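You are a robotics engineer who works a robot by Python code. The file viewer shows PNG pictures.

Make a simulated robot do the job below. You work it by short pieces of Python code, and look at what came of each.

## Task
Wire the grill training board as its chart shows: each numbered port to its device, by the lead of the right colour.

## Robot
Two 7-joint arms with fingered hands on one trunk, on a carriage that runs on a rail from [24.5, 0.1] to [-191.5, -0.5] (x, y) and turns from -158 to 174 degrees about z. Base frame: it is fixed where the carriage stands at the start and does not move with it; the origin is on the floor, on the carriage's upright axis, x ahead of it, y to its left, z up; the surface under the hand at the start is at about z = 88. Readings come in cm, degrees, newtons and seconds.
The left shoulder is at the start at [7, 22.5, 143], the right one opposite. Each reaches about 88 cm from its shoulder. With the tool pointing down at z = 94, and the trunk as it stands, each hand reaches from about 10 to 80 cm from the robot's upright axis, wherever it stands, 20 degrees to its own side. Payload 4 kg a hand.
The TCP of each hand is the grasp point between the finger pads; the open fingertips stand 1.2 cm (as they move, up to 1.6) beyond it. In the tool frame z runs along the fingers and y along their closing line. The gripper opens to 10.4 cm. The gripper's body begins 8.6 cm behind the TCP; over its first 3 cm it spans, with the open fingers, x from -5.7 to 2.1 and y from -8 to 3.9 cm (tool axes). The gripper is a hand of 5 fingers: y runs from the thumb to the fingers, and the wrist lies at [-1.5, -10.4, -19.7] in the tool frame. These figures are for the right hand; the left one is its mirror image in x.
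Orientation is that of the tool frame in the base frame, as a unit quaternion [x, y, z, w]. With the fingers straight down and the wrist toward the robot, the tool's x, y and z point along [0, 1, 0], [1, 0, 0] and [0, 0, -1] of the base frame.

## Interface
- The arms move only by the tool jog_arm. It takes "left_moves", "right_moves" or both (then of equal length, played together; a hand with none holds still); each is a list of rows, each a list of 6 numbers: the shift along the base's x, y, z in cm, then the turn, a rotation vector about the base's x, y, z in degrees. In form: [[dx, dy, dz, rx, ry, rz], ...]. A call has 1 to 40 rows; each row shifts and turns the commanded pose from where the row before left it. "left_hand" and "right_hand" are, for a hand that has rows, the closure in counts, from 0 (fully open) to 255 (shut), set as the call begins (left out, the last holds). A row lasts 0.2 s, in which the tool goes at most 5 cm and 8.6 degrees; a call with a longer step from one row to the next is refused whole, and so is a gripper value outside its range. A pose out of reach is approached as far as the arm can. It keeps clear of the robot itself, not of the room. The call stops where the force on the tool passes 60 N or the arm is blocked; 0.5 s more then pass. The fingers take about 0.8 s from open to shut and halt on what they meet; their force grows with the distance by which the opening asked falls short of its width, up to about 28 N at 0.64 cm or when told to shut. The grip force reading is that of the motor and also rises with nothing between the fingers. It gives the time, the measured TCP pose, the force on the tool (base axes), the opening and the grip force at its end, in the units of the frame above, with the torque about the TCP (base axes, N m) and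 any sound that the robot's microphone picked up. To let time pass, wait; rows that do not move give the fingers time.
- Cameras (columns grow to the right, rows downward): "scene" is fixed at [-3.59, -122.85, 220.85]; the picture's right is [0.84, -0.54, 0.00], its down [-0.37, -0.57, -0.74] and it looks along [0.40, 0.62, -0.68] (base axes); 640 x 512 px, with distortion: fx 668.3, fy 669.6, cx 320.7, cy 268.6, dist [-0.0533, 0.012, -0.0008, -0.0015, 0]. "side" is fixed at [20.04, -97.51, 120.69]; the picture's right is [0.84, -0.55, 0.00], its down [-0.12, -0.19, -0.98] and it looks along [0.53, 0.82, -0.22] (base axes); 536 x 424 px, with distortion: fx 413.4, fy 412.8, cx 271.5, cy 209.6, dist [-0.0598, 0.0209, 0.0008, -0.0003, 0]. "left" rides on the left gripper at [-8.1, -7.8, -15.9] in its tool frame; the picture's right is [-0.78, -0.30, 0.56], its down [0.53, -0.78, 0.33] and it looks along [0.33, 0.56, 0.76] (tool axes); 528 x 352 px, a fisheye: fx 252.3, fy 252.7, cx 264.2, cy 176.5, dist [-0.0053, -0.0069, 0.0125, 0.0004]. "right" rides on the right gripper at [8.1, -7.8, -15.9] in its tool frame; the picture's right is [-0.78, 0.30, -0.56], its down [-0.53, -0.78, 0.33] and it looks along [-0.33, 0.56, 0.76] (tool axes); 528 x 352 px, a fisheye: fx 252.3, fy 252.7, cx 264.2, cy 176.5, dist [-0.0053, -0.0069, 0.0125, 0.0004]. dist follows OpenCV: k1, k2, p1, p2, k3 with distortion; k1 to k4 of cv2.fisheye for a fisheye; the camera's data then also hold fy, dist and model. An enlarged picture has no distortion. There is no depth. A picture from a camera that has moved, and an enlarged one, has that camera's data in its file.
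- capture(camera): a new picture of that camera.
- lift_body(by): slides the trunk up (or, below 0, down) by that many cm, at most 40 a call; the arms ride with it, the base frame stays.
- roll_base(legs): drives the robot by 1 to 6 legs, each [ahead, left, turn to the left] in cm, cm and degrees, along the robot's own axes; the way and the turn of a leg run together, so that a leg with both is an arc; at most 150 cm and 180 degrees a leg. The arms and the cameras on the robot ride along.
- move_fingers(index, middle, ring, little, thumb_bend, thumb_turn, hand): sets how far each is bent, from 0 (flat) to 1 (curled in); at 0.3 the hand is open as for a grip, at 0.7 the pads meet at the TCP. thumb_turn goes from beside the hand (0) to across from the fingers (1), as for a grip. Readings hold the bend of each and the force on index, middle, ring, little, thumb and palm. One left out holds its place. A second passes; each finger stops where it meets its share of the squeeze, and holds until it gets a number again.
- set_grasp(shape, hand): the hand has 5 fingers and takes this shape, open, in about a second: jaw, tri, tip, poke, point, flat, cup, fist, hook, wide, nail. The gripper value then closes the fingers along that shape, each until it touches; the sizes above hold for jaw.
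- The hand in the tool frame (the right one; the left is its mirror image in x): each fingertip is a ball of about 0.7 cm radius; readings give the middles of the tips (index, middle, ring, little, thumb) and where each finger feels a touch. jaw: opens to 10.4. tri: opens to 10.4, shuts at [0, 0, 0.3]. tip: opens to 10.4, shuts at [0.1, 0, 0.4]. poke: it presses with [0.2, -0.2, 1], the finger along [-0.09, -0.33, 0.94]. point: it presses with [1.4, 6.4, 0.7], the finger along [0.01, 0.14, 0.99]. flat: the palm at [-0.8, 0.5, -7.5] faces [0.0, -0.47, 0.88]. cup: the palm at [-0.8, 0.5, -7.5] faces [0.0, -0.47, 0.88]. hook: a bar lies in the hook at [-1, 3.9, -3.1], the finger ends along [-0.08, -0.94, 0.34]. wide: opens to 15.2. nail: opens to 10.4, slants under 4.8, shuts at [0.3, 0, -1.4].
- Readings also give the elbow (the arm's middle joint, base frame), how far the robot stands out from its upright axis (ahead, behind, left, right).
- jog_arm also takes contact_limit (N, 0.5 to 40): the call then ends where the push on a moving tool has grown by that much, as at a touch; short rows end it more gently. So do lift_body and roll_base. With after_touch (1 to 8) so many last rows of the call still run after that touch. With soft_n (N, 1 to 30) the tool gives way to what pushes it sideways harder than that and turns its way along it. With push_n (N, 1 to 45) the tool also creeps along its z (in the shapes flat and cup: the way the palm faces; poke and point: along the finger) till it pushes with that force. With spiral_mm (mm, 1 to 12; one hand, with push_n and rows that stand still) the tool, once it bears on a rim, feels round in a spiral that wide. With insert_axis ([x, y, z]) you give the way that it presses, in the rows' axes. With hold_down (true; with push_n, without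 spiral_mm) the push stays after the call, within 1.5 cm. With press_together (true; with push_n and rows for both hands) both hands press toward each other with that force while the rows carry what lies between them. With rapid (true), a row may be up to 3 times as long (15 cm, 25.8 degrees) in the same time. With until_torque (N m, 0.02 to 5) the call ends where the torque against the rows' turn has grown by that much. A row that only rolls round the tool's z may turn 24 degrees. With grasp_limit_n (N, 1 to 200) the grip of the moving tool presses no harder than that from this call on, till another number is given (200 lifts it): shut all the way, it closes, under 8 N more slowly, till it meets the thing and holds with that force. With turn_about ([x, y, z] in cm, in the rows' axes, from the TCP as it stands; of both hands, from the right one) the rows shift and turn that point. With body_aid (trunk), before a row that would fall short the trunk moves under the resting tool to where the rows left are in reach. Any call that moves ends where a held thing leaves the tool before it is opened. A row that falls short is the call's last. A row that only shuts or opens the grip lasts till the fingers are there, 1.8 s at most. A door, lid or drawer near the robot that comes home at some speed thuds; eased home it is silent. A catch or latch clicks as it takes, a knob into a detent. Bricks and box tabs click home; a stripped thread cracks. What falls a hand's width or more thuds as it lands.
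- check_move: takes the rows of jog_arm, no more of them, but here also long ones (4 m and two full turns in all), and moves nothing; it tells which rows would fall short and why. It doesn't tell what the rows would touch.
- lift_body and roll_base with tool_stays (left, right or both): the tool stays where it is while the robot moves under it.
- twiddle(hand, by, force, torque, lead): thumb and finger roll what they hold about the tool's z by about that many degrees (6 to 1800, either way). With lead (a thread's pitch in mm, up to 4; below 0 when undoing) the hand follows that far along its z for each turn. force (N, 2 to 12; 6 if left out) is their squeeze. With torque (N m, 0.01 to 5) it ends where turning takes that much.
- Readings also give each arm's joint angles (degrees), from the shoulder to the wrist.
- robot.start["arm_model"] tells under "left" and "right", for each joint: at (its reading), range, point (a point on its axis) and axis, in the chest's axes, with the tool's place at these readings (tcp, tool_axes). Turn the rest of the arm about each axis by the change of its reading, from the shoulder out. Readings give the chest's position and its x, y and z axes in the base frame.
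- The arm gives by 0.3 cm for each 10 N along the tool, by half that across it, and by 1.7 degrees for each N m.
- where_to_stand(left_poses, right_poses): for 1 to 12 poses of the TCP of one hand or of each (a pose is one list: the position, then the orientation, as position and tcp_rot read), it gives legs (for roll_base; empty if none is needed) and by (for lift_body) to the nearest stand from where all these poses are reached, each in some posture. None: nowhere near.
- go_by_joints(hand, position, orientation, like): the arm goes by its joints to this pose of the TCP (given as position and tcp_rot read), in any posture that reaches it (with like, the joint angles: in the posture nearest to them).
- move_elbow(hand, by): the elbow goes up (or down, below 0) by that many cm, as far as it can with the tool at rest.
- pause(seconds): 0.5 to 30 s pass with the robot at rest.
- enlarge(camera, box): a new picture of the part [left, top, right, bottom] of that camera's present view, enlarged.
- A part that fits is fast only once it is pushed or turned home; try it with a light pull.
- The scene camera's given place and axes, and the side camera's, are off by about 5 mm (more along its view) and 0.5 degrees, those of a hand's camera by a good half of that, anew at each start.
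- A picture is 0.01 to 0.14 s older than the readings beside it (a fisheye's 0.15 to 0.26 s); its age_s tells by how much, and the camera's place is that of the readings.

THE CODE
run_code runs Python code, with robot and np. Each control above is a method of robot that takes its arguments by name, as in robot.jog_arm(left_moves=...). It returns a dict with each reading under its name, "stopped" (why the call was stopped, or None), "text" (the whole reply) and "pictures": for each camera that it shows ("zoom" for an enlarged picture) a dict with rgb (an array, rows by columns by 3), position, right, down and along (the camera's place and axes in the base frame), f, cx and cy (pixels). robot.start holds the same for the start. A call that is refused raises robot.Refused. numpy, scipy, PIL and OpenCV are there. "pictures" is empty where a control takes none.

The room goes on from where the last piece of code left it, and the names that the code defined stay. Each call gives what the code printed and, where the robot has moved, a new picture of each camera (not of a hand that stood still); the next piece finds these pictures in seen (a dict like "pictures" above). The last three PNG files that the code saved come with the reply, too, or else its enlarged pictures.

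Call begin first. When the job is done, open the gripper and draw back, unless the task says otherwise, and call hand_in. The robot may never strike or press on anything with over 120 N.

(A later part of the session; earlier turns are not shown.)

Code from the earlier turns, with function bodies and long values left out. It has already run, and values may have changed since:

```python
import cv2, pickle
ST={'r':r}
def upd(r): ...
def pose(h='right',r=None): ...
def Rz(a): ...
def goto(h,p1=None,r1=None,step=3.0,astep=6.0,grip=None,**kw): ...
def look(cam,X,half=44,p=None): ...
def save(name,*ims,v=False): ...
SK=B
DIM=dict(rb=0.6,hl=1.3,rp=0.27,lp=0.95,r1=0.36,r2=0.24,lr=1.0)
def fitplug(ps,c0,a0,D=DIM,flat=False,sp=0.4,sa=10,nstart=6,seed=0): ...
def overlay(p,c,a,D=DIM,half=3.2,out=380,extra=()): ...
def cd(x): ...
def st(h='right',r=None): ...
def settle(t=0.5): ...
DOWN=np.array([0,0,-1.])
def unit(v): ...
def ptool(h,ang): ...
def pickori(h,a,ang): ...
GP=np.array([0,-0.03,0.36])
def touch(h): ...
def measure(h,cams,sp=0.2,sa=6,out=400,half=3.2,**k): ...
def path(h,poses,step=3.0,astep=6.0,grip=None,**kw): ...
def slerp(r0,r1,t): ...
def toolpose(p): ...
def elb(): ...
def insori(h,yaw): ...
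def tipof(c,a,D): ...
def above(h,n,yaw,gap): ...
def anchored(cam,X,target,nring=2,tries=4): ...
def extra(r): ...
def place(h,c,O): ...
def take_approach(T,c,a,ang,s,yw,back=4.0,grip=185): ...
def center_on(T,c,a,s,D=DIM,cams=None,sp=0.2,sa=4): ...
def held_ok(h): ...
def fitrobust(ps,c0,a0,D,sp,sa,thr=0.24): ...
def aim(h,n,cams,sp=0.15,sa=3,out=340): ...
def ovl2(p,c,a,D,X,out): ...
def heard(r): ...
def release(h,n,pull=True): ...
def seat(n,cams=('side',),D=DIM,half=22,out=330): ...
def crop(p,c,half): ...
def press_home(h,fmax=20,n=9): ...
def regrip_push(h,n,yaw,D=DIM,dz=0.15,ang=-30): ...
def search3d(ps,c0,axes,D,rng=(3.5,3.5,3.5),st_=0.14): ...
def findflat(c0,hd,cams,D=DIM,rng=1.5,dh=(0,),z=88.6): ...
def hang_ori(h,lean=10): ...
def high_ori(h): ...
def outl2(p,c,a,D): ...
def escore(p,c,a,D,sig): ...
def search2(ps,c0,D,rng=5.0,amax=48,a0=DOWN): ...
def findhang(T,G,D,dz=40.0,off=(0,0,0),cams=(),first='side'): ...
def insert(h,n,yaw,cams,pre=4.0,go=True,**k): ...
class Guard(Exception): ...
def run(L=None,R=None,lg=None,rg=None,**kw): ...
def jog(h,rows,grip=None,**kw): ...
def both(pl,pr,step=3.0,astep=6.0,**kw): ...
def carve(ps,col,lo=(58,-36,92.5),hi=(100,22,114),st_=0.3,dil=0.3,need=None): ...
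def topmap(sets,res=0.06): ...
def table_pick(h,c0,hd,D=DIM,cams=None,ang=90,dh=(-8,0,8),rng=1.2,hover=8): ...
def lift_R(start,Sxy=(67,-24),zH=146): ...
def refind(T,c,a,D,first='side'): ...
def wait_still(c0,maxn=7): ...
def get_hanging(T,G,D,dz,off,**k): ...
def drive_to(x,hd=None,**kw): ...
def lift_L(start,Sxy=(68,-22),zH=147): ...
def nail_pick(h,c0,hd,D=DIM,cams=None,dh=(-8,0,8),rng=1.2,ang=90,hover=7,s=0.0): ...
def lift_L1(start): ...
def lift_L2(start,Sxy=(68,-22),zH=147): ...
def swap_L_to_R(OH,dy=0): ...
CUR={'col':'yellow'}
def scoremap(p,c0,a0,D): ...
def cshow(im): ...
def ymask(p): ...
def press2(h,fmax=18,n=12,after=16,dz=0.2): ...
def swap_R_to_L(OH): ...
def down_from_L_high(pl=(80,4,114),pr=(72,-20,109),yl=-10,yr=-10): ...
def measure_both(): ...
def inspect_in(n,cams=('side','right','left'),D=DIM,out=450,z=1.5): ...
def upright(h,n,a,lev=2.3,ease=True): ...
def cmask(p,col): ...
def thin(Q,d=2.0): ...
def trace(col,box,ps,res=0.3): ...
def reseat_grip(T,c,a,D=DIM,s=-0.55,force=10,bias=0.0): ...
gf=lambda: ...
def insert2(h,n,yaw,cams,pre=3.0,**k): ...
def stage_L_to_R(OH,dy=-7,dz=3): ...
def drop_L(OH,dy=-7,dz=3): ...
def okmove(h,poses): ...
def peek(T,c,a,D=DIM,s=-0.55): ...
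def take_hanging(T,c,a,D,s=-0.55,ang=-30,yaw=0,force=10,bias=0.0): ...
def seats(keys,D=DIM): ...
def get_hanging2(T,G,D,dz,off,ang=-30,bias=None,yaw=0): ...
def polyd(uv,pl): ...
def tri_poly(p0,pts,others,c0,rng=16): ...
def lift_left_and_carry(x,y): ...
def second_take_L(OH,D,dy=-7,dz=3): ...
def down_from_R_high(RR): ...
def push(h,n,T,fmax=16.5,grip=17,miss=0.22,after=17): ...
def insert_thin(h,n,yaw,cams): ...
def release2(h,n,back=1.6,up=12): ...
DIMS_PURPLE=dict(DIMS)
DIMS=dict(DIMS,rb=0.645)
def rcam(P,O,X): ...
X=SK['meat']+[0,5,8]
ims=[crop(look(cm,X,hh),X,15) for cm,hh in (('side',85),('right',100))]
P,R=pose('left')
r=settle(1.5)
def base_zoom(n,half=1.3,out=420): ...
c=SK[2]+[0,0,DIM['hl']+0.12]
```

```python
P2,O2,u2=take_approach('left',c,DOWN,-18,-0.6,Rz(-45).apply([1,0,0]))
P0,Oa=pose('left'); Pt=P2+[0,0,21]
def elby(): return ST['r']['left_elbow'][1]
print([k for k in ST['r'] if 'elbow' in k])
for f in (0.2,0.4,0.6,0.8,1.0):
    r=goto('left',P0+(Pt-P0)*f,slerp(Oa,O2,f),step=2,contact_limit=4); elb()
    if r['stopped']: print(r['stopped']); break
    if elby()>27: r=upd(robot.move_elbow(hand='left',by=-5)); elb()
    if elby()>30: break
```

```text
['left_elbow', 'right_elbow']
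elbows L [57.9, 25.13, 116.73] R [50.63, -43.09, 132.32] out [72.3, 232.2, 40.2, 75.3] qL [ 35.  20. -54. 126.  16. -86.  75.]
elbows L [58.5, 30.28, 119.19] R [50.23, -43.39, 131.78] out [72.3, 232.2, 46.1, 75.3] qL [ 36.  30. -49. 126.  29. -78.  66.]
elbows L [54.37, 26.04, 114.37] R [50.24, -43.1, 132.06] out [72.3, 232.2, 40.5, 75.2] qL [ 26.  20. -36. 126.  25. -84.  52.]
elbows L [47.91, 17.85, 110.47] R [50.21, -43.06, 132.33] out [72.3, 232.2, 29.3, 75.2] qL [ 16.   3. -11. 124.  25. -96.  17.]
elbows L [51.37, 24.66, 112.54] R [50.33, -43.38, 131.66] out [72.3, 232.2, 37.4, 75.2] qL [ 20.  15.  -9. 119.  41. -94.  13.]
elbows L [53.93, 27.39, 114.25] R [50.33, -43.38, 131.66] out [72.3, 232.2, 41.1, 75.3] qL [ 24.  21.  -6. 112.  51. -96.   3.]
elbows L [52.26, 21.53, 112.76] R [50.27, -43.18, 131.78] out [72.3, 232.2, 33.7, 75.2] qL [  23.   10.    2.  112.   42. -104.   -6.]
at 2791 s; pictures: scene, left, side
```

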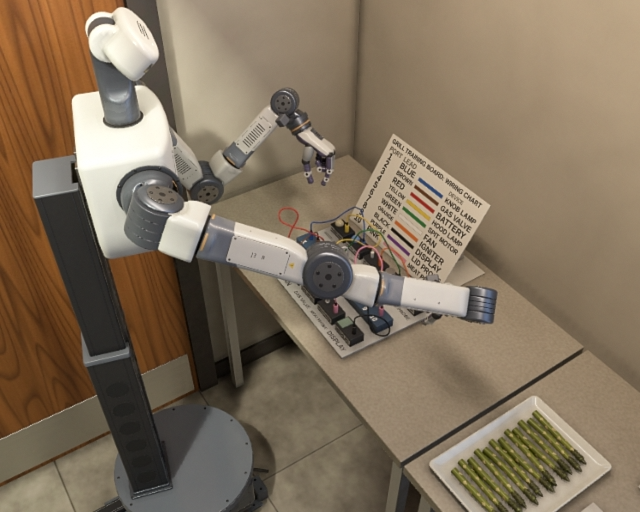

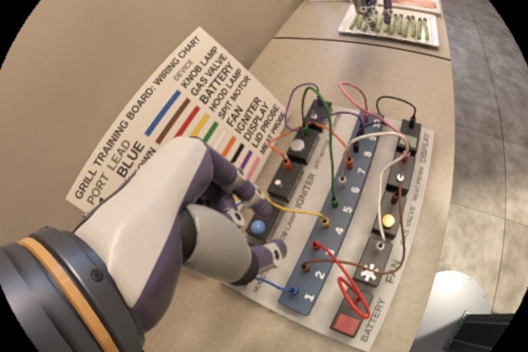

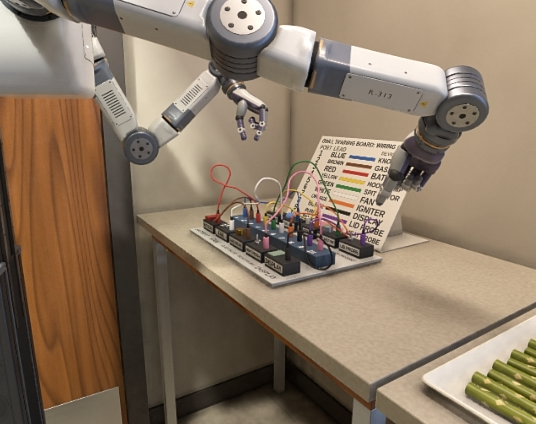

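```python
r=path('left',[(P2-1.2*u2+[0,0,8],O2)],step=1.5,grip=203,contact_limit=3); print(r['stopped']); elb()
r=path('left',[(P2-1.0*u2+[0,0,2.5],O2)],step=0.8,contact_limit=2.5); print(r['stopped']); elb(); r=settle(); st('left'); print(touch('left'))
X=SK[2]+[0,0,4]
ims=[crop(look(cm,X,hh),X,8) for cm,hh in (('side',40),('left',100),('right',50))]
save('c.png',*[cv2.resize(i,(480,480),interpolation=cv2.INTER_CUBIC) for i in ims])
```

```text
None
elbows L [47.17, 24.39, 110.62] R [50.16, -43.29, 131.71] out [72.3, 232.2, 35.2, 75.3] qL [ 12.  12.   0. 100.  43. -84. -18.]
None
elbows L [46.12, 24.99, 110.45] R [50.2, -42.89, 131.9] out [72.3, 232.2, 35.7, 75.3] qL [ 10.  13.  -3.  93.  44. -75. -21.]
left p [78.15, 2.58, 96.99] F [-0.11, -0.19, 0.24] w 2.15 gf 0.0 ff [0.0, 0.0, 0.1, 0.0, 0.0, 0.0] tips [0.   1.83 0.47] [ 0.14 -1.83  0.32] q [ 10.  13.  -3.  93.  44. -75. -21.]
None
at 2801 s; pictures: scene, left, side, c.png
```

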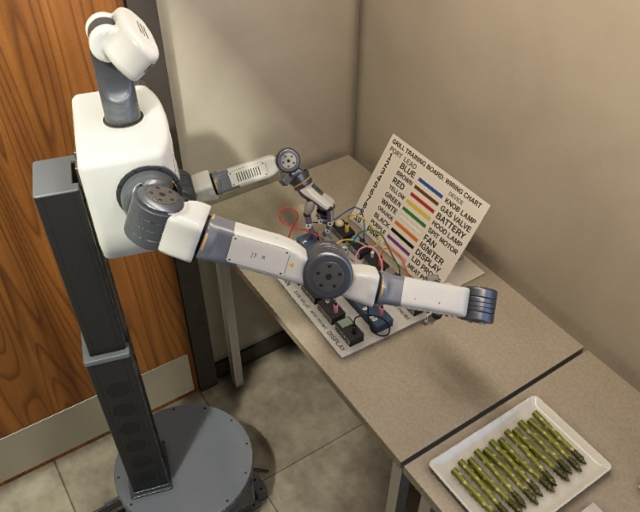

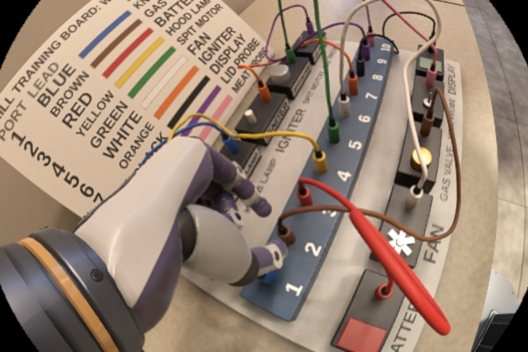

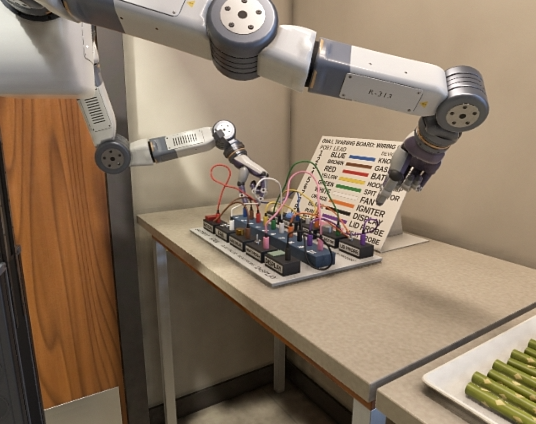

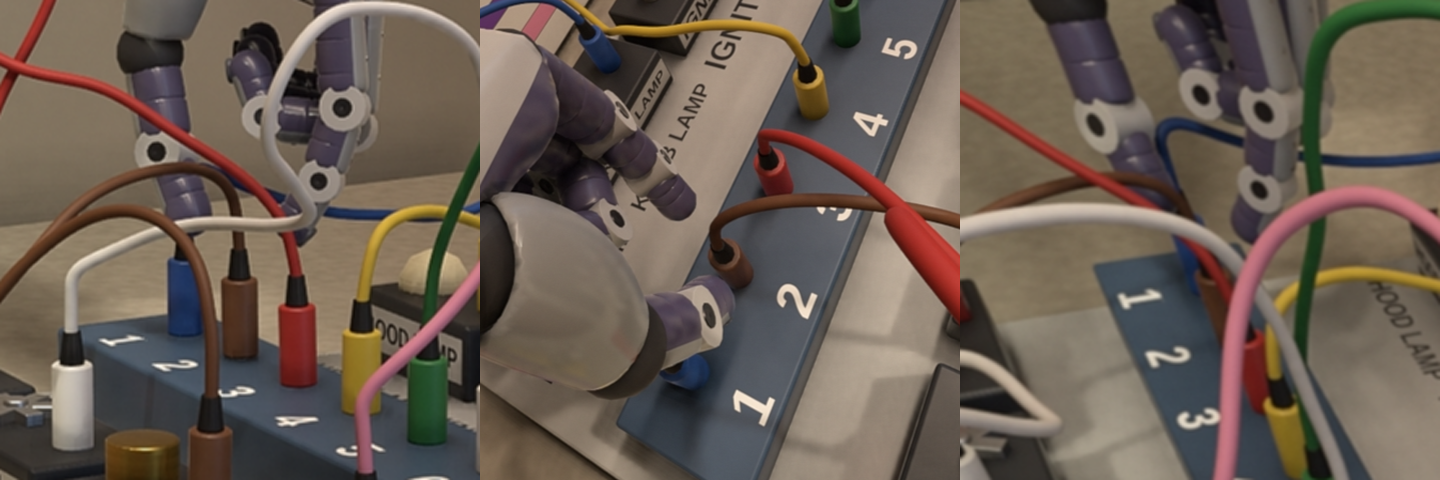

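```python
r=path('left',[(P2-0.3*u2+[0,0,1.0],O2),(P2+[0,0,0.1],O2)],step=0.5,contact_limit=2.5); print(r['stopped']); r=settle(); st('left'); print(touch('left'))
c2,a2,e,t=center_on('left',c,DOWN,-0.6,DIM,cams=['side'],sp=0.12,sa=2); save('a.png',*t, cv2.resize(crop(look('side',c,40),c,7),(330,330)))
```

```text
None
left p [77.68, 2.18, 94.46] F [0.21, 0.03, -0.23] w 2.15 gf 0.2 ff [0.1, 0.0, 0.0, 0.0, 0.0, 0.1] tips [0.   1.83 0.47] [ 0.14 -1.83  0.32] q [  9.  12.  -4.  90.  43. -72. -23.]
None
center: plug [77.579  2.247 93.403] [-0.012  0.008 -1.   ] score 0.47 err [-0.104  0.126  0.038]
at 2803 s; pictures: scene, left, side, a.png
```

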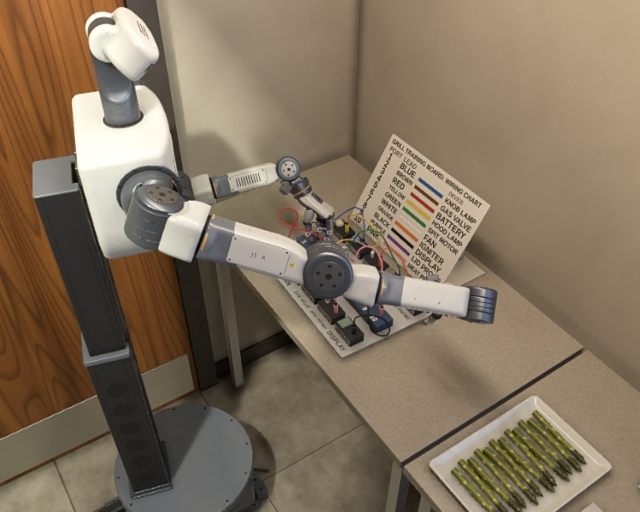

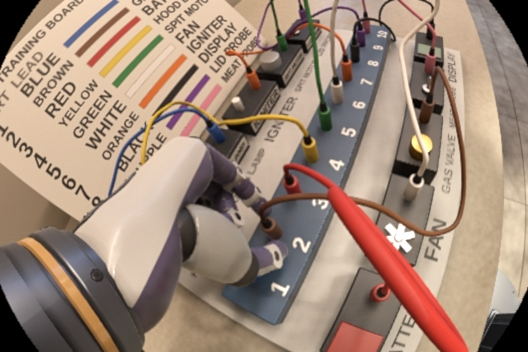

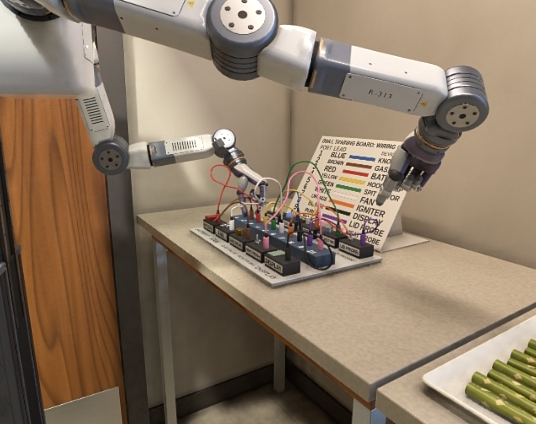

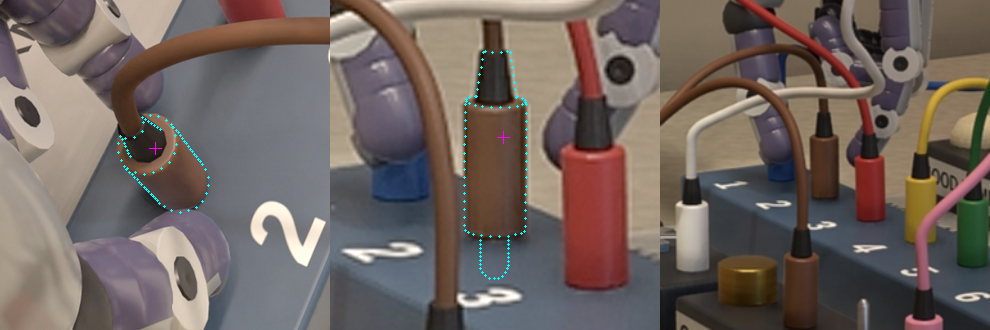

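```python
r=jog('left',[list(e*0.8-0.05*u2)+[0,0,0]]+[[0]*6]*2)
r=jog('left',[[0]*6]*6,grip=255,grasp_limit_n=7); st('left')
r=jog('left',[[0]*6]*3,grip=255,grasp_limit_n=14); st('left'); print(touch('left'))
ims=[base_zoom(2,out=340)]
if held_ok('left'): press2('left',fmax=9,after=13,n=8)
st('left'); ims+=[base_zoom(2,out=340)]+seat(2,('side',),DIM,out=340); save('a.png',*ims)
```

```text
left p [77.67, 2.47, 94.56] F [0.77, -0.28, 0.16] w 0.69 gf 7.0 ff [7.3, 0.0, 0.0, 0.1, 6.1, 0.0] tips [-0.05  1.21  0.42] [ 0.02 -1.03  0.36] q [  9.  12.  -4.  90.  43. -72. -23.]
left p [77.65, 2.37, 94.45] F [1.34, -0.2, -0.04] w 0.56 gf 14.2 ff [14.4, 0.0, 0.0, 0.0, 14.2, 0.0] tips [-0.08  1.15  0.4 ] [ 0.22 -1.04  0.36] q [  9.  12.  -4.  90.  43. -72. -23.]
[[-0.08, 0.72, 0.44], None, None, None, [0.1, -0.47, 0.3]]
0.02:2.8(0.4,-0.7)[-0.08,0.11] 0.18:5.5(0.3,0.2)[-0.08,-0.09] 0.20:6.6(1.3,-0.3)[-0.08,-0.24] 0.22:8.6(1.0,0.6)[-0.08,-0.20] 0.28:11.2(0.6,0.6)[-0.08,-0.23]
left p [77.86, 2.33, 94.17] F [0.58, 0.64, 11.21] w 0.75 gf 14.1 ff [15.5, 0.1, 0.0, 0.0, 15.7, 0.0] tips [-0.08  1.15  0.4 ] [-0.23 -1.06  0.19] q [  9.  12.  -4.  89.  44. -71. -24.]
seat 2 off [ 0.029 -0.021 -0.076] axis [-0.028 -0.034 -0.999] 0.53
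at 2811 s; pictures: scene, left, side, a.png
```

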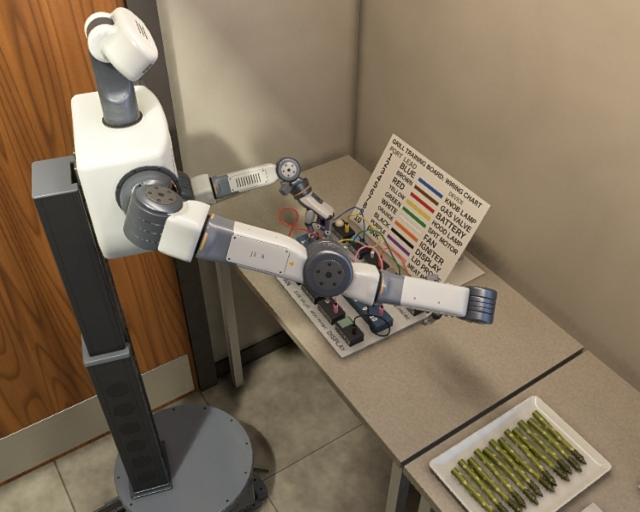

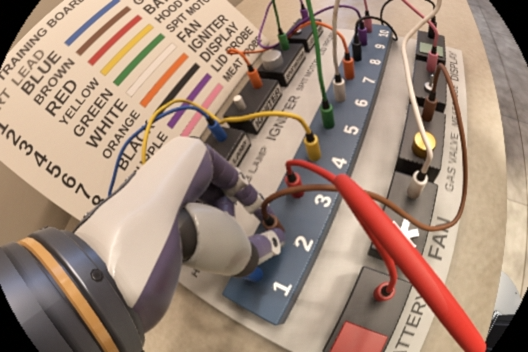

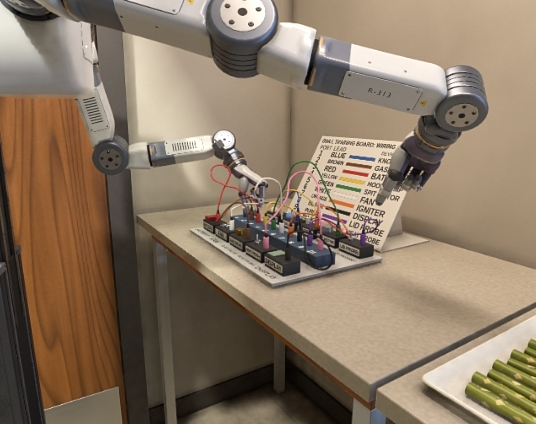

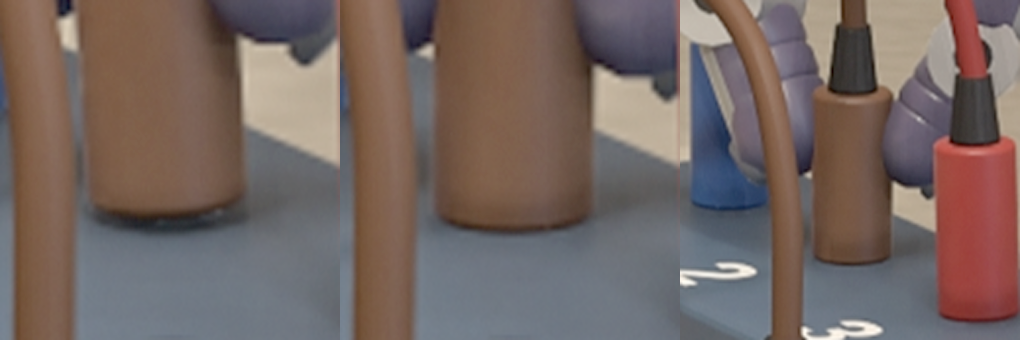

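```python
for i in range(5):
    F=ST['r']['left_mean force'][2]
    if F<5: break
    r=jog('left',[[0,0,0.2,0,0,0]]+[[0]*6]*2)
r=jog('left',[[0]*6]*4,grip=205); st('left')
r=path('left',[(P2-0.3*u2+[0,0,1.0],O2),(P2-1.0*u2+[0,0,2.5],O2),(P2-1.2*u2+[0,0,9],O2)],step=1.0,contact_limit=2.5); print(r['stopped']); elb()
r=path('left',[(P2+[0,0,22],O2)],step=1.5,contact_limit=2.5); print(r['stopped']); elb(); r=settle(1.0)
save('a.png',seats([1,2,3,'battery','gas','hood','spit']))
X=SK['spit']+[-2,0,5]
ims=[crop(look(cm,X,hh),X,12) for cm,hh in (('side',55),('left',80),('right',85))]
save('c.png',*[cv2.resize(i,(520,520),interpolation=cv2.INTER_CUBIC) for i in ims])
```

```text
left p [77.83, 2.28, 94.11] F [0.81, 0.38, 0.35] w 2.09 gf 0.0 ff [0.1, 0.0, 0.1, 0.1, 0.0, 0.1] tips [-0.03  1.72  0.4 ] [ 0.05 -1.79  0.3 ] q [  9.  12.  -4.  89.  44. -71. -24.]
None
elbows L [48.04, 26.45, 111.15] R [50.74, -43.22, 132.34] out [72.3, 232.2, 37.4, 75.3] qL [ 13.  15.  -2. 101.  45. -83. -14.]
None
elbows L [53.61, 25.15, 114.0] R [50.15, -43.21, 132.03] out [72.3, 232.2, 38.1, 75.3] qL [  24.   16.   -2.  112.   48. -100.    0.]
seat 1 off [ 0.006 -0.005 -0.063] axis [-0.035 -0.034 -0.999] 0.47
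seat 2 off [-0.023 -0.024 -0.073] axis [-0.014 -0.053 -0.998] 0.66
seat 3 off [-0.023  0.013 -0.062] axis [-0.008 -0.065 -0.998] 0.66
seat battery off [ 0.025 -0.005 -0.024] axis [-0.029 -0.031 -0.999] 0.52
seat gas off [ 0.059 -0.002  0.011] axis [-0.023 -0.002 -1.   ] 0.49
seat hood off [ 0.018 -0.02  -0.026] axis [-0.021 -0.02  -1.   ] 0.36
seat spit off [-0.016  0.022  0.036] axis [-0.013 -0.031 -0.999] 0.52
at 2827 s; pictures: scene, left, side, a.png, c.png
```

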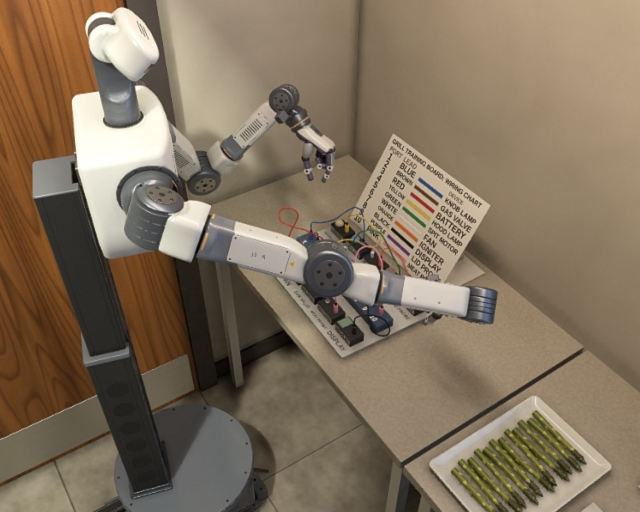

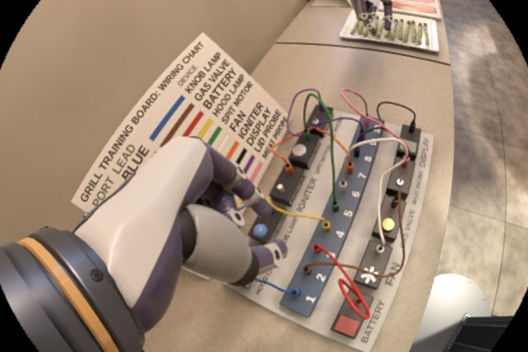

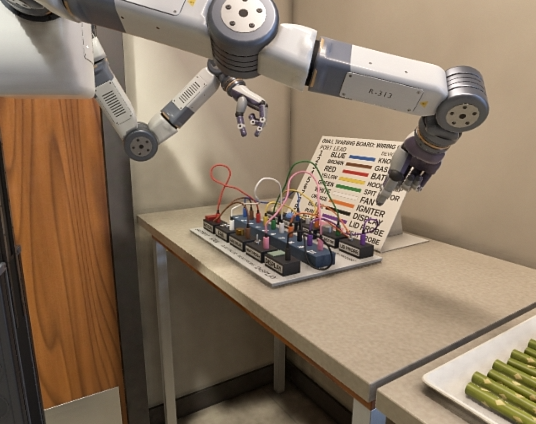

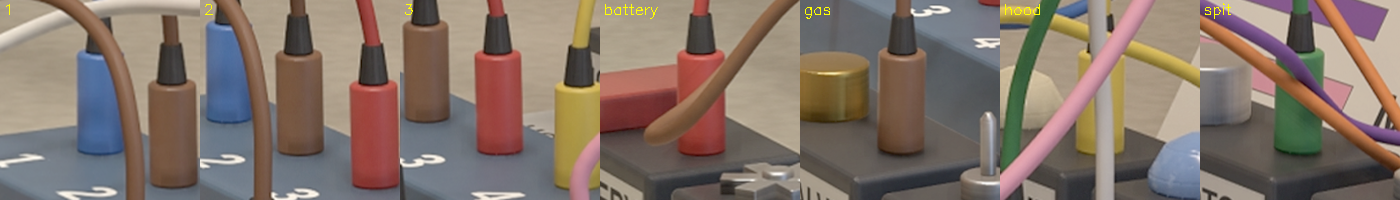

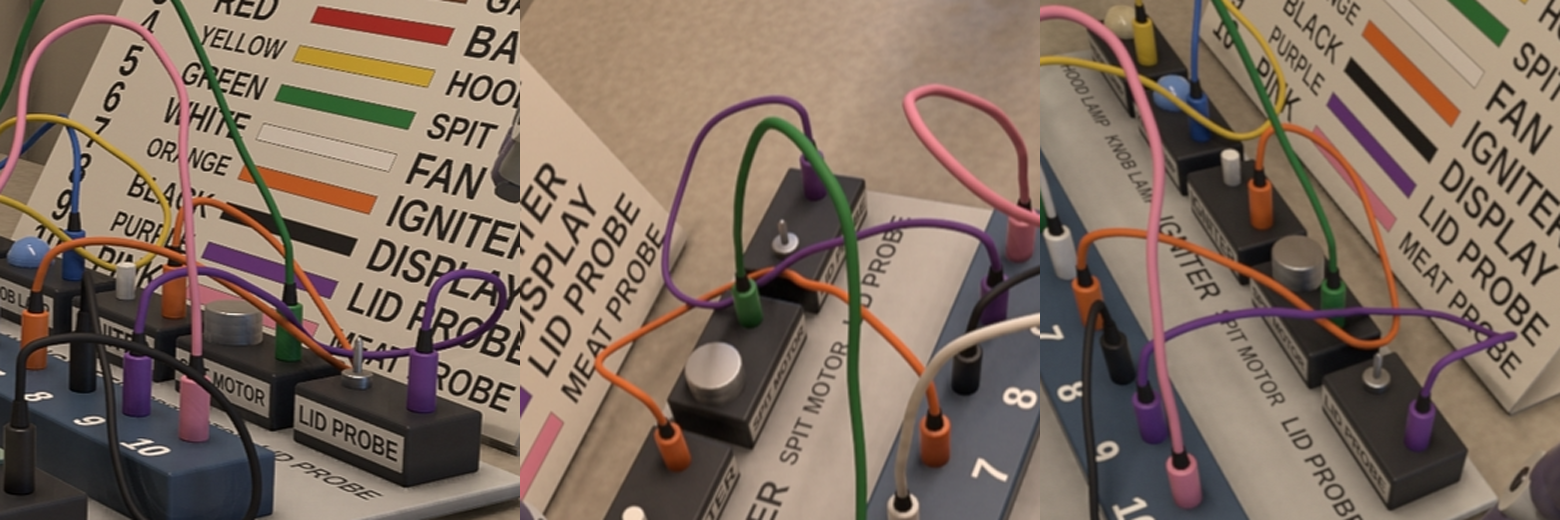

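```python
CUR['col']='green'
c=SK['spit']+[0,0,DIM['hl']+0.06]
P3,O3,u3=take_approach('right',c,DOWN,-15,-1.8,Rz(15).apply([1,0,0])); print(P3,u3)
PR,RR=pose('right')
poses=[([80,-44,114],slerp(RR,O3,0.6)),([85,-36,113],O3),(P3-4*u3+[0,0,12],O3),(P3-1.5*u3+[0,0,4],O3),(P3,O3)]
print(okmove('right',poses))
r=path('right',poses[:2],step=1.5,grip=207,contact_limit=3); print(r['stopped']); elb()
r=path('right',poses[2:3],step=1.2,contact_limit=2.5); print(r['stopped']); elb(); r=settle()
X=SK['spit']+[-2,0,9]
ims=[crop(look(cm,X,hh),X,17) for cm,hh in (('side',75),('left',110))]
save('c.png',*[cv2.resize(i,(560,560),interpolation=cv2.INTER_CUBIC) for i in ims])
```

```text
[ 87.85  -23.243  95.538] [-0.259  0.966  0.   ]
ok
None
elbows L [53.65, 25.12, 113.45] R [45.77, -41.84, 123.44] out [74.9, 232.2, 38.1, 75.3] qL [  24.   16.   -2.  112.   48. -100.    0.]
None
elbows L [53.65, 25.12, 113.45] R [48.97, -36.52, 122.07] out [76.3, 232.2, 38.1, 75.3] qL [  24.   16.   -2.  112.   48. -100.    0.]
at 2840 s; pictures: scene, right, side, c.png
```

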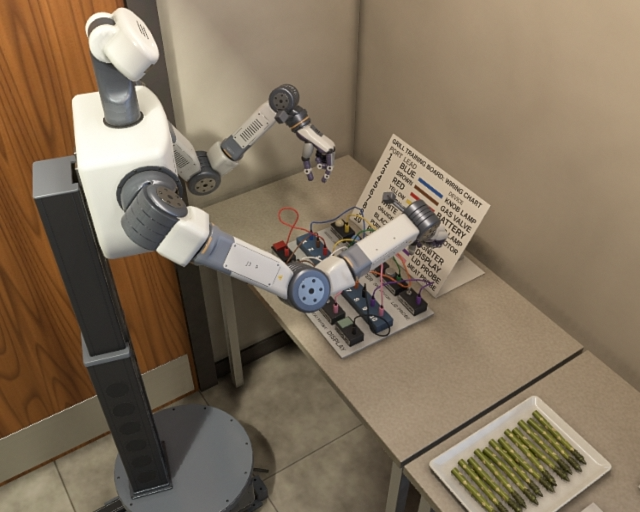

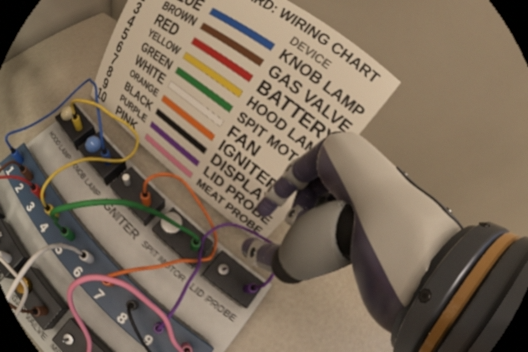

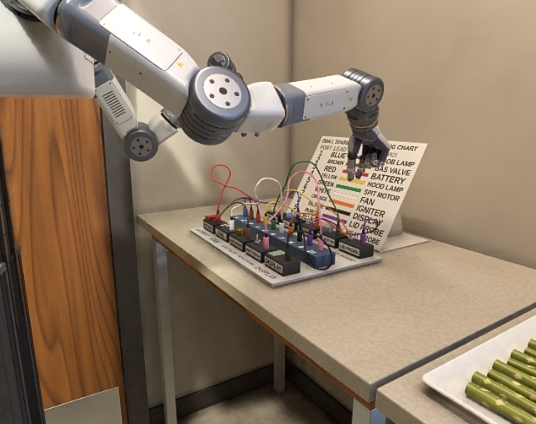

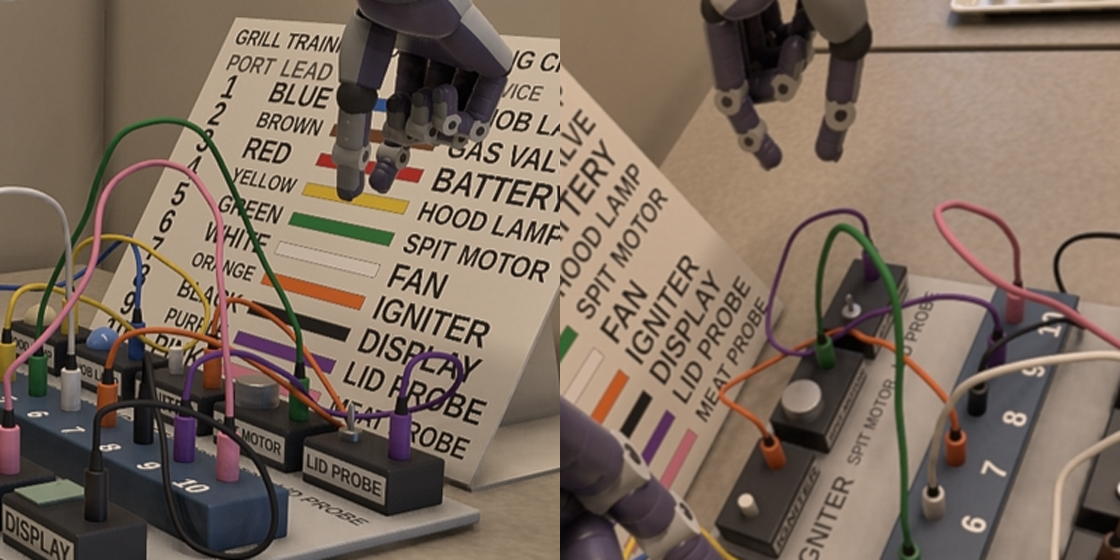

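```python
r=path('right',[(P3-1.5*u3+[0,0,4],O3),(P3-0.4*u3+[0,0,1.3],O3)],step=0.9,contact_limit=2.5); print(r['stopped']); elb(); r=settle(); st('right'); print(touch('right'))
X=SK['spit']+[0,0,4]
ims=[crop(look(cm,X,hh),X,8) for cm,hh in (('side',40),('left',55),('right',100))]
save('c.png',*[cv2.resize(i,(480,480),interpolation=cv2.INTER_CUBIC) for i in ims])
```

```text
None
elbows L [53.65, 25.12, 113.45] R [47.56, -32.97, 119.14] out [74.2, 232.2, 38.1, 75.3] qL [  24.   16.   -2.  112.   48. -100.    0.]
right p [87.7, -23.71, 96.91] F [0.39, -0.21, 0.01] w 1.81 gf 0.0 ff [0.0, 0.1, 0.0, 0.0, 0.1, 0.1] tips [0.03 1.59 0.41] [-0.03 -1.88  0.35] q [ 43.   7. -30.  49.  50. -54. -17.]
None
at 2846 s; pictures: scene, right, side, c.png
```

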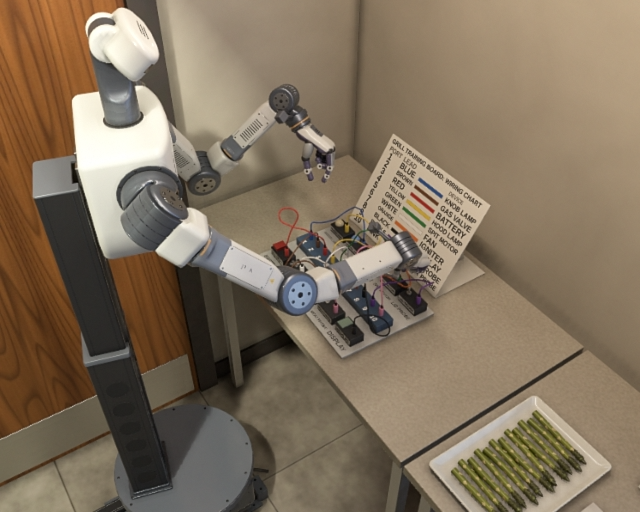

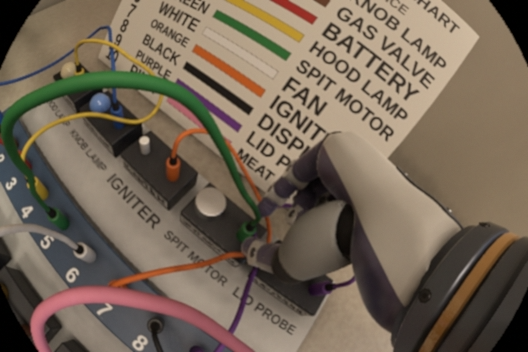

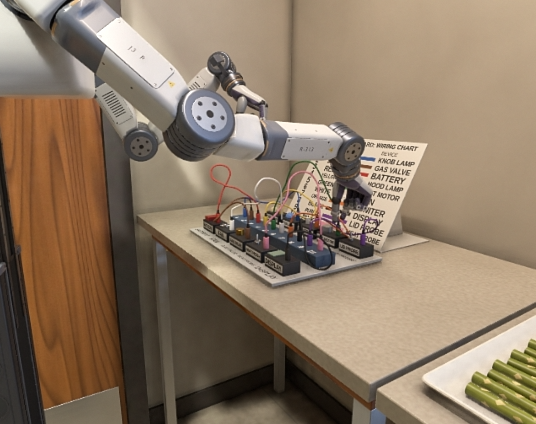

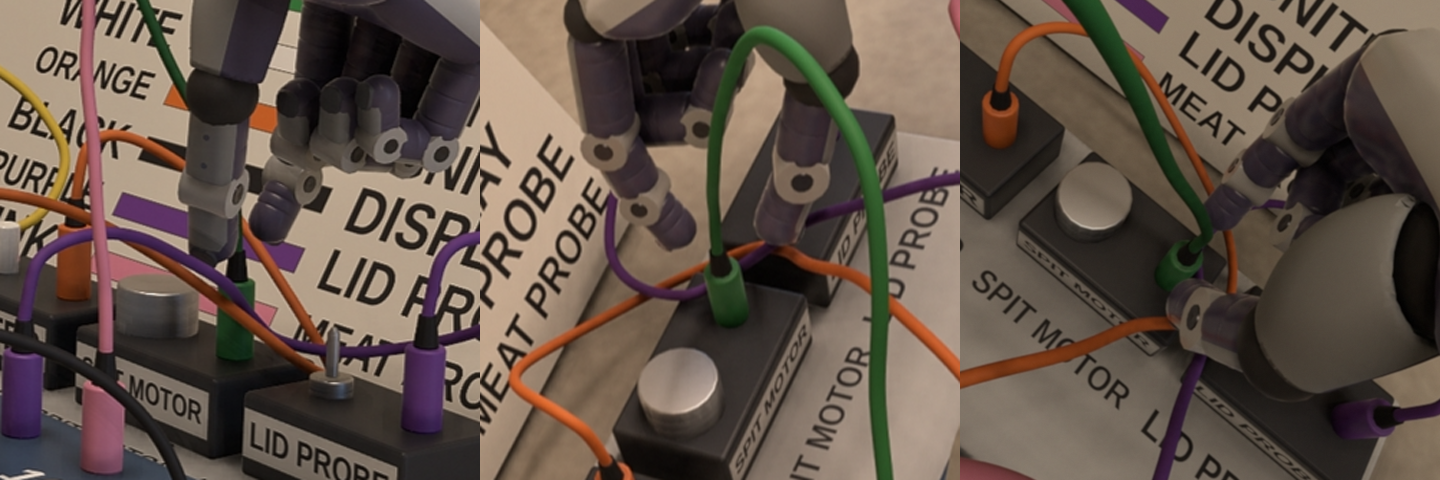

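```python
P3b,_,_=take_approach('right',c,DOWN,-15,-0.75,Rz(15).apply([1,0,0]))
r=path('right',[(P3,O3),(P3b+[0,0,0.05],O3)],step=0.5,contact_limit=2.5); print(r['stopped']); r=settle(); st('right'); print(touch('right'))
c2,a2,e,t=center_on('right',c,DOWN,-0.75,DIM,cams=['left','side'],sp=0.12,sa=2); save('a.png',*t)
```

```text
None
right p [87.96, -23.21, 94.49] F [0.19, 0.26, -0.23] w 1.81 gf 0.1 ff [0.0, 0.0, 0.1, 0.1, 0.1, 0.1] tips [0.03 1.59 0.41] [-0.03 -1.88  0.35] q [ 44.   5. -30.  43.  51. -51. -20.]
None
center: plug [ 87.933 -23.08   93.469] [ 0.006 -0.004 -1.   ] score 0.26 err [ 0.134 -0.033 -0.012]
at 2848 s; pictures: scene, right, side, a.png
```

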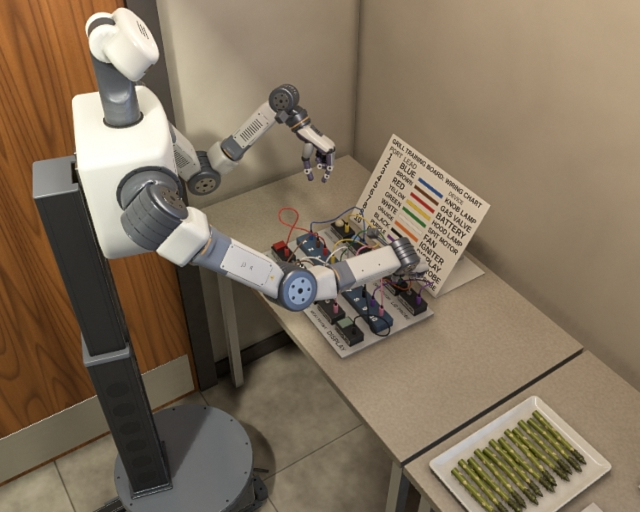

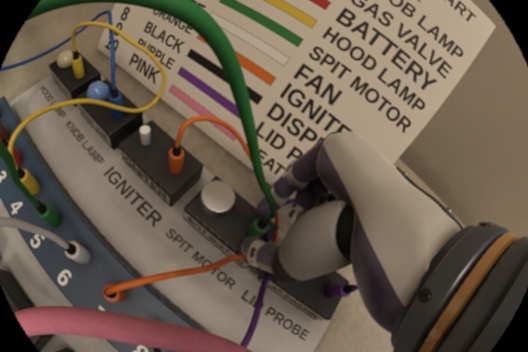

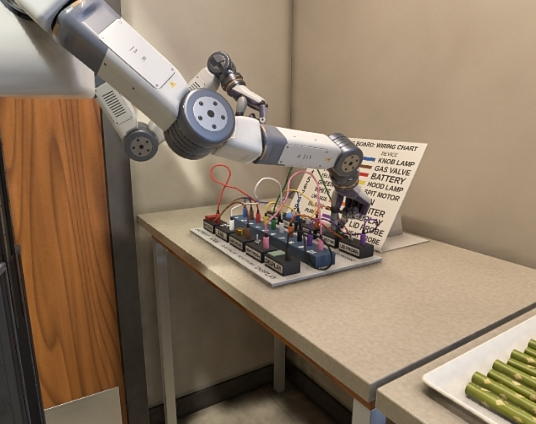

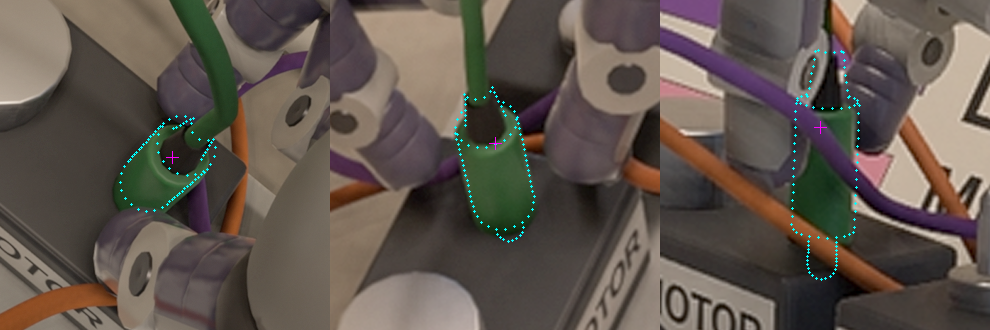

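```python
r=jog('right',[list(e*0.8-0.08*u3)+[0,0,0]]+[[0]*6]*2)
r=jog('right',[[0]*6]*6,grip=255,grasp_limit_n=7); st('right')
r=jog('right',[[0]*6]*3,grip=255,grasp_limit_n=13); st('right'); print(touch('right'))
ims=[base_zoom('spit',out=340)]
if held_ok('right'): press2('right',fmax=7.2,after=12,n=7)
st('right'); ims+=[base_zoom('spit',out=340)]+seat('spit',('side',),DIM,out=340); save('a.png',*ims)
```

```text
right p [87.99, -23.28, 94.49] F [0.05, -0.03, 0.7] w 0.28 gf 7.1 ff [8.5, 0.0, 0.1, 0.0, 8.2, 0.1] tips [0.13 1.03 0.52] [ 0.03 -1.21  0.35] q [ 44.   5. -30.  42.  51. -51. -21.]
right p [87.6, -23.27, 94.51] F [-3.03, -0.43, 0.98] w 0.17 gf 12.6 ff [12.1, 0.0, 0.0, 0.0, 12.8, 0.0] tips [ 0.45 -0.48 -0.08] [-0.81 -0.48  0.1 ] q [ 44.   5. -30.  43.  51. -51. -21.]
[[-0.12, -0.1, -0.02], None, None, None, [-0.5, -0.08, 0.1]]
0.03:4.3(-5.6,0.3)[0.46,-0.81]
right p [87.62, -23.31, 94.48] F [-5.63, 0.33, 4.26] w 0.03 gf 13.0 ff [2.5, 0.0, 0.1, 0.1, 12.9, 0.0] tips [ 0.46 -0.58  0.  ] [-0.81 -0.48  0.1 ] q [ 44.   5. -30.  43.  50. -51. -20.]
seat spit off [ 0.078 -0.152 -0.212] axis [ 0.011 -0.023 -1.   ] 0.18
at 2853 s; pictures: scene, right, side, a.png
```

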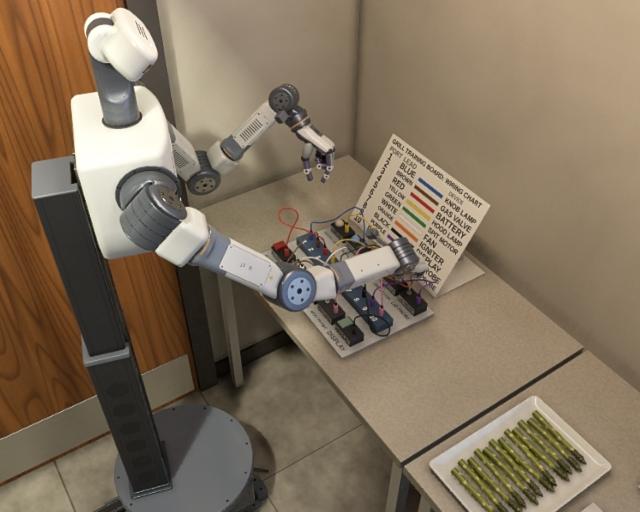

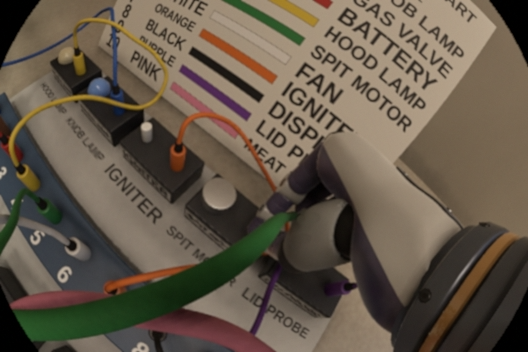

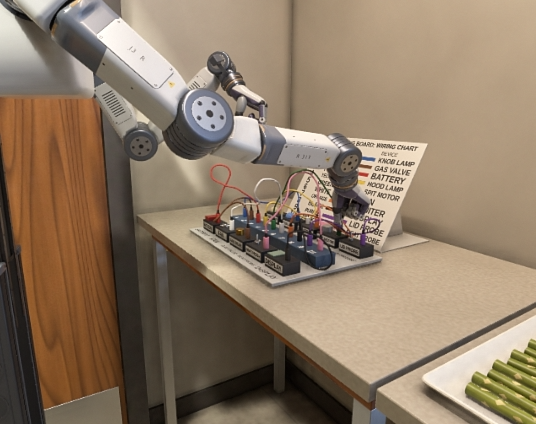

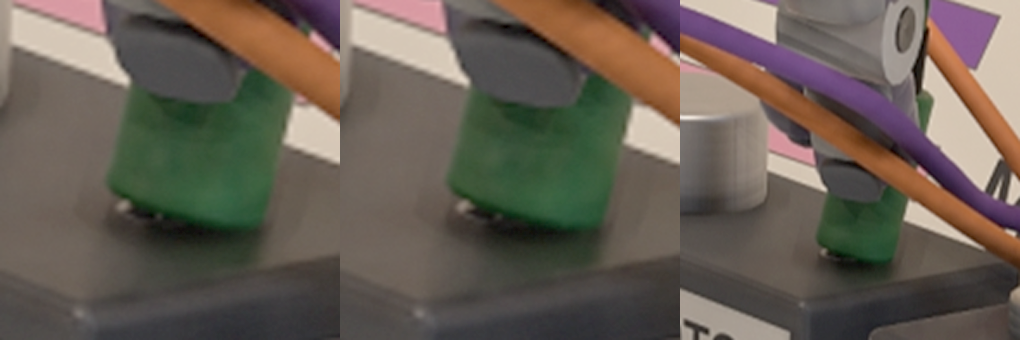

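```python
r=jog('right',[[0]*6]*5,grip=203); print(heard(r)); r=settle(1.0); st('right'); print(touch('right'))
ims=[base_zoom('spit',out=400)]+seat('spit',('side','left','right'),DIM,out=400); save('a.png',*ims)
```

```text
[]
right p [87.75, -23.34, 94.36] F [-0.24, -0.14, 0.06] w 2.19 gf 0.0 ff [0.0, 0.0, 0.1, 0.0, 0.0, 0.0] tips [0.04 1.82 0.46] [-0.05 -1.66  0.3 ] q [ 44.   5. -30.  43.  50. -51. -20.]
None
seat spit off [0.207 0.031 0.024] axis [-0.044  0.043 -0.998] 0.29
at 2856 s; pictures: scene, right, side, a.png
```

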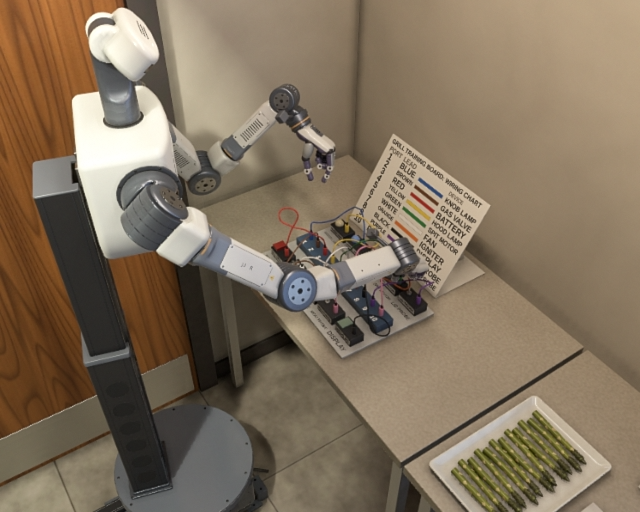

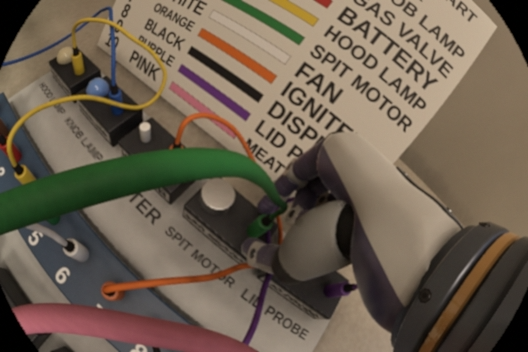

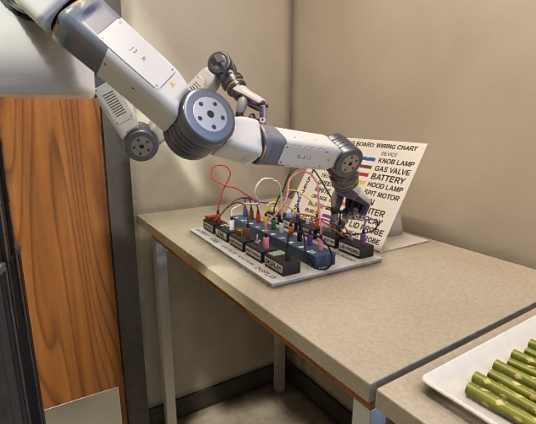

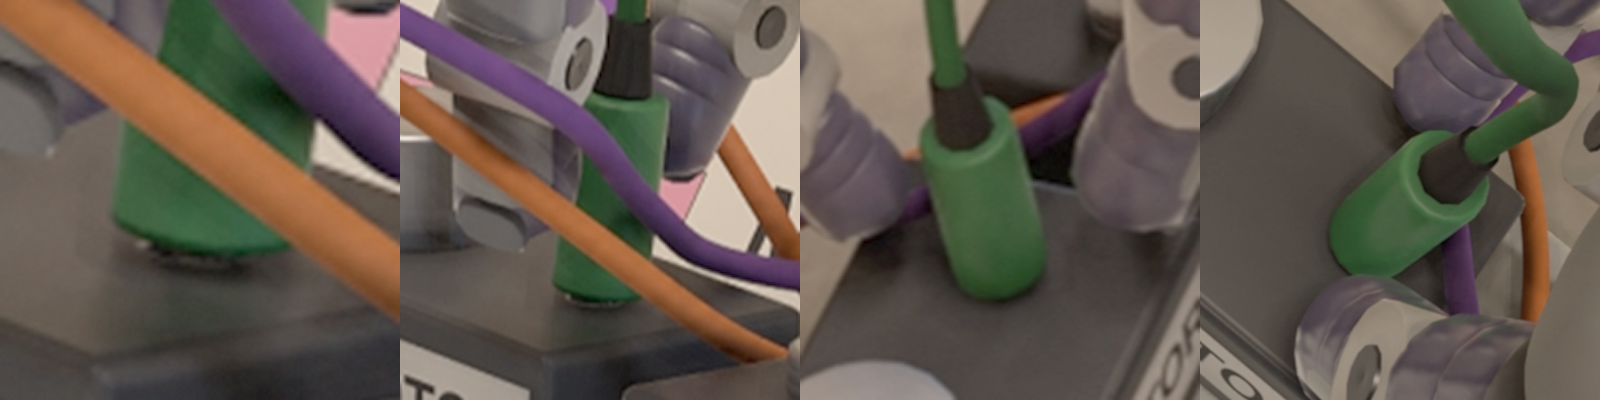

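```python
ps=[look('right',c,44),look('left',c,20),look('side',c,22)]
cg,ag,s_=fitplug(ps[:1],c+[0.15,-0.05,0.1],unit(np.array([-0.07,0.03,-1])),dict(DIM,lp=0.01),sp=0.12,sa=3); print(cg-SK['spit'],ag,s_)
c2,a2,e,im=peek('right',cg,ag,dict(DIM,lp=0.01),-0.5); print(c2-SK['spit'],a2,e)
r=jog('right',[[0]*6]*3,grip=212); st('right')
z=look('right',c2,44); P,R=toolpose(z); f=np.array(ST['r']['right_fingertips'])
save('a.png',im,overlay(z,c2,a2,dict(DIM,lp=0.01),out=660,half=2.6,extra=[P+R.apply(GP),P+R.apply(f[0]),P+R.apply(f[4])]))
```

```text
[-0.101 -0.12   1.521] [-0.085  0.04  -0.996] 0.4087277404882242
err tool [-0.126  0.102 -0.022] outward -0.13 score 0.41
[-0.099 -0.117  1.521] [-0.082  0.04  -0.996] [ 0.132 -0.096 -0.011]
right p [87.75, -23.34, 94.37] F [0.27, 0.17, -0.08] w 1.76 gf 0.1 ff [0.1, 0.0, 0.0, 0.0, 0.0, 0.1] tips [-0.02  1.56  0.32] [-0.01 -1.69  0.28] q [ 44.   5. -30.  43.  50. -51. -20.]
at 2857 s; pictures: scene, right, side, a.png
```

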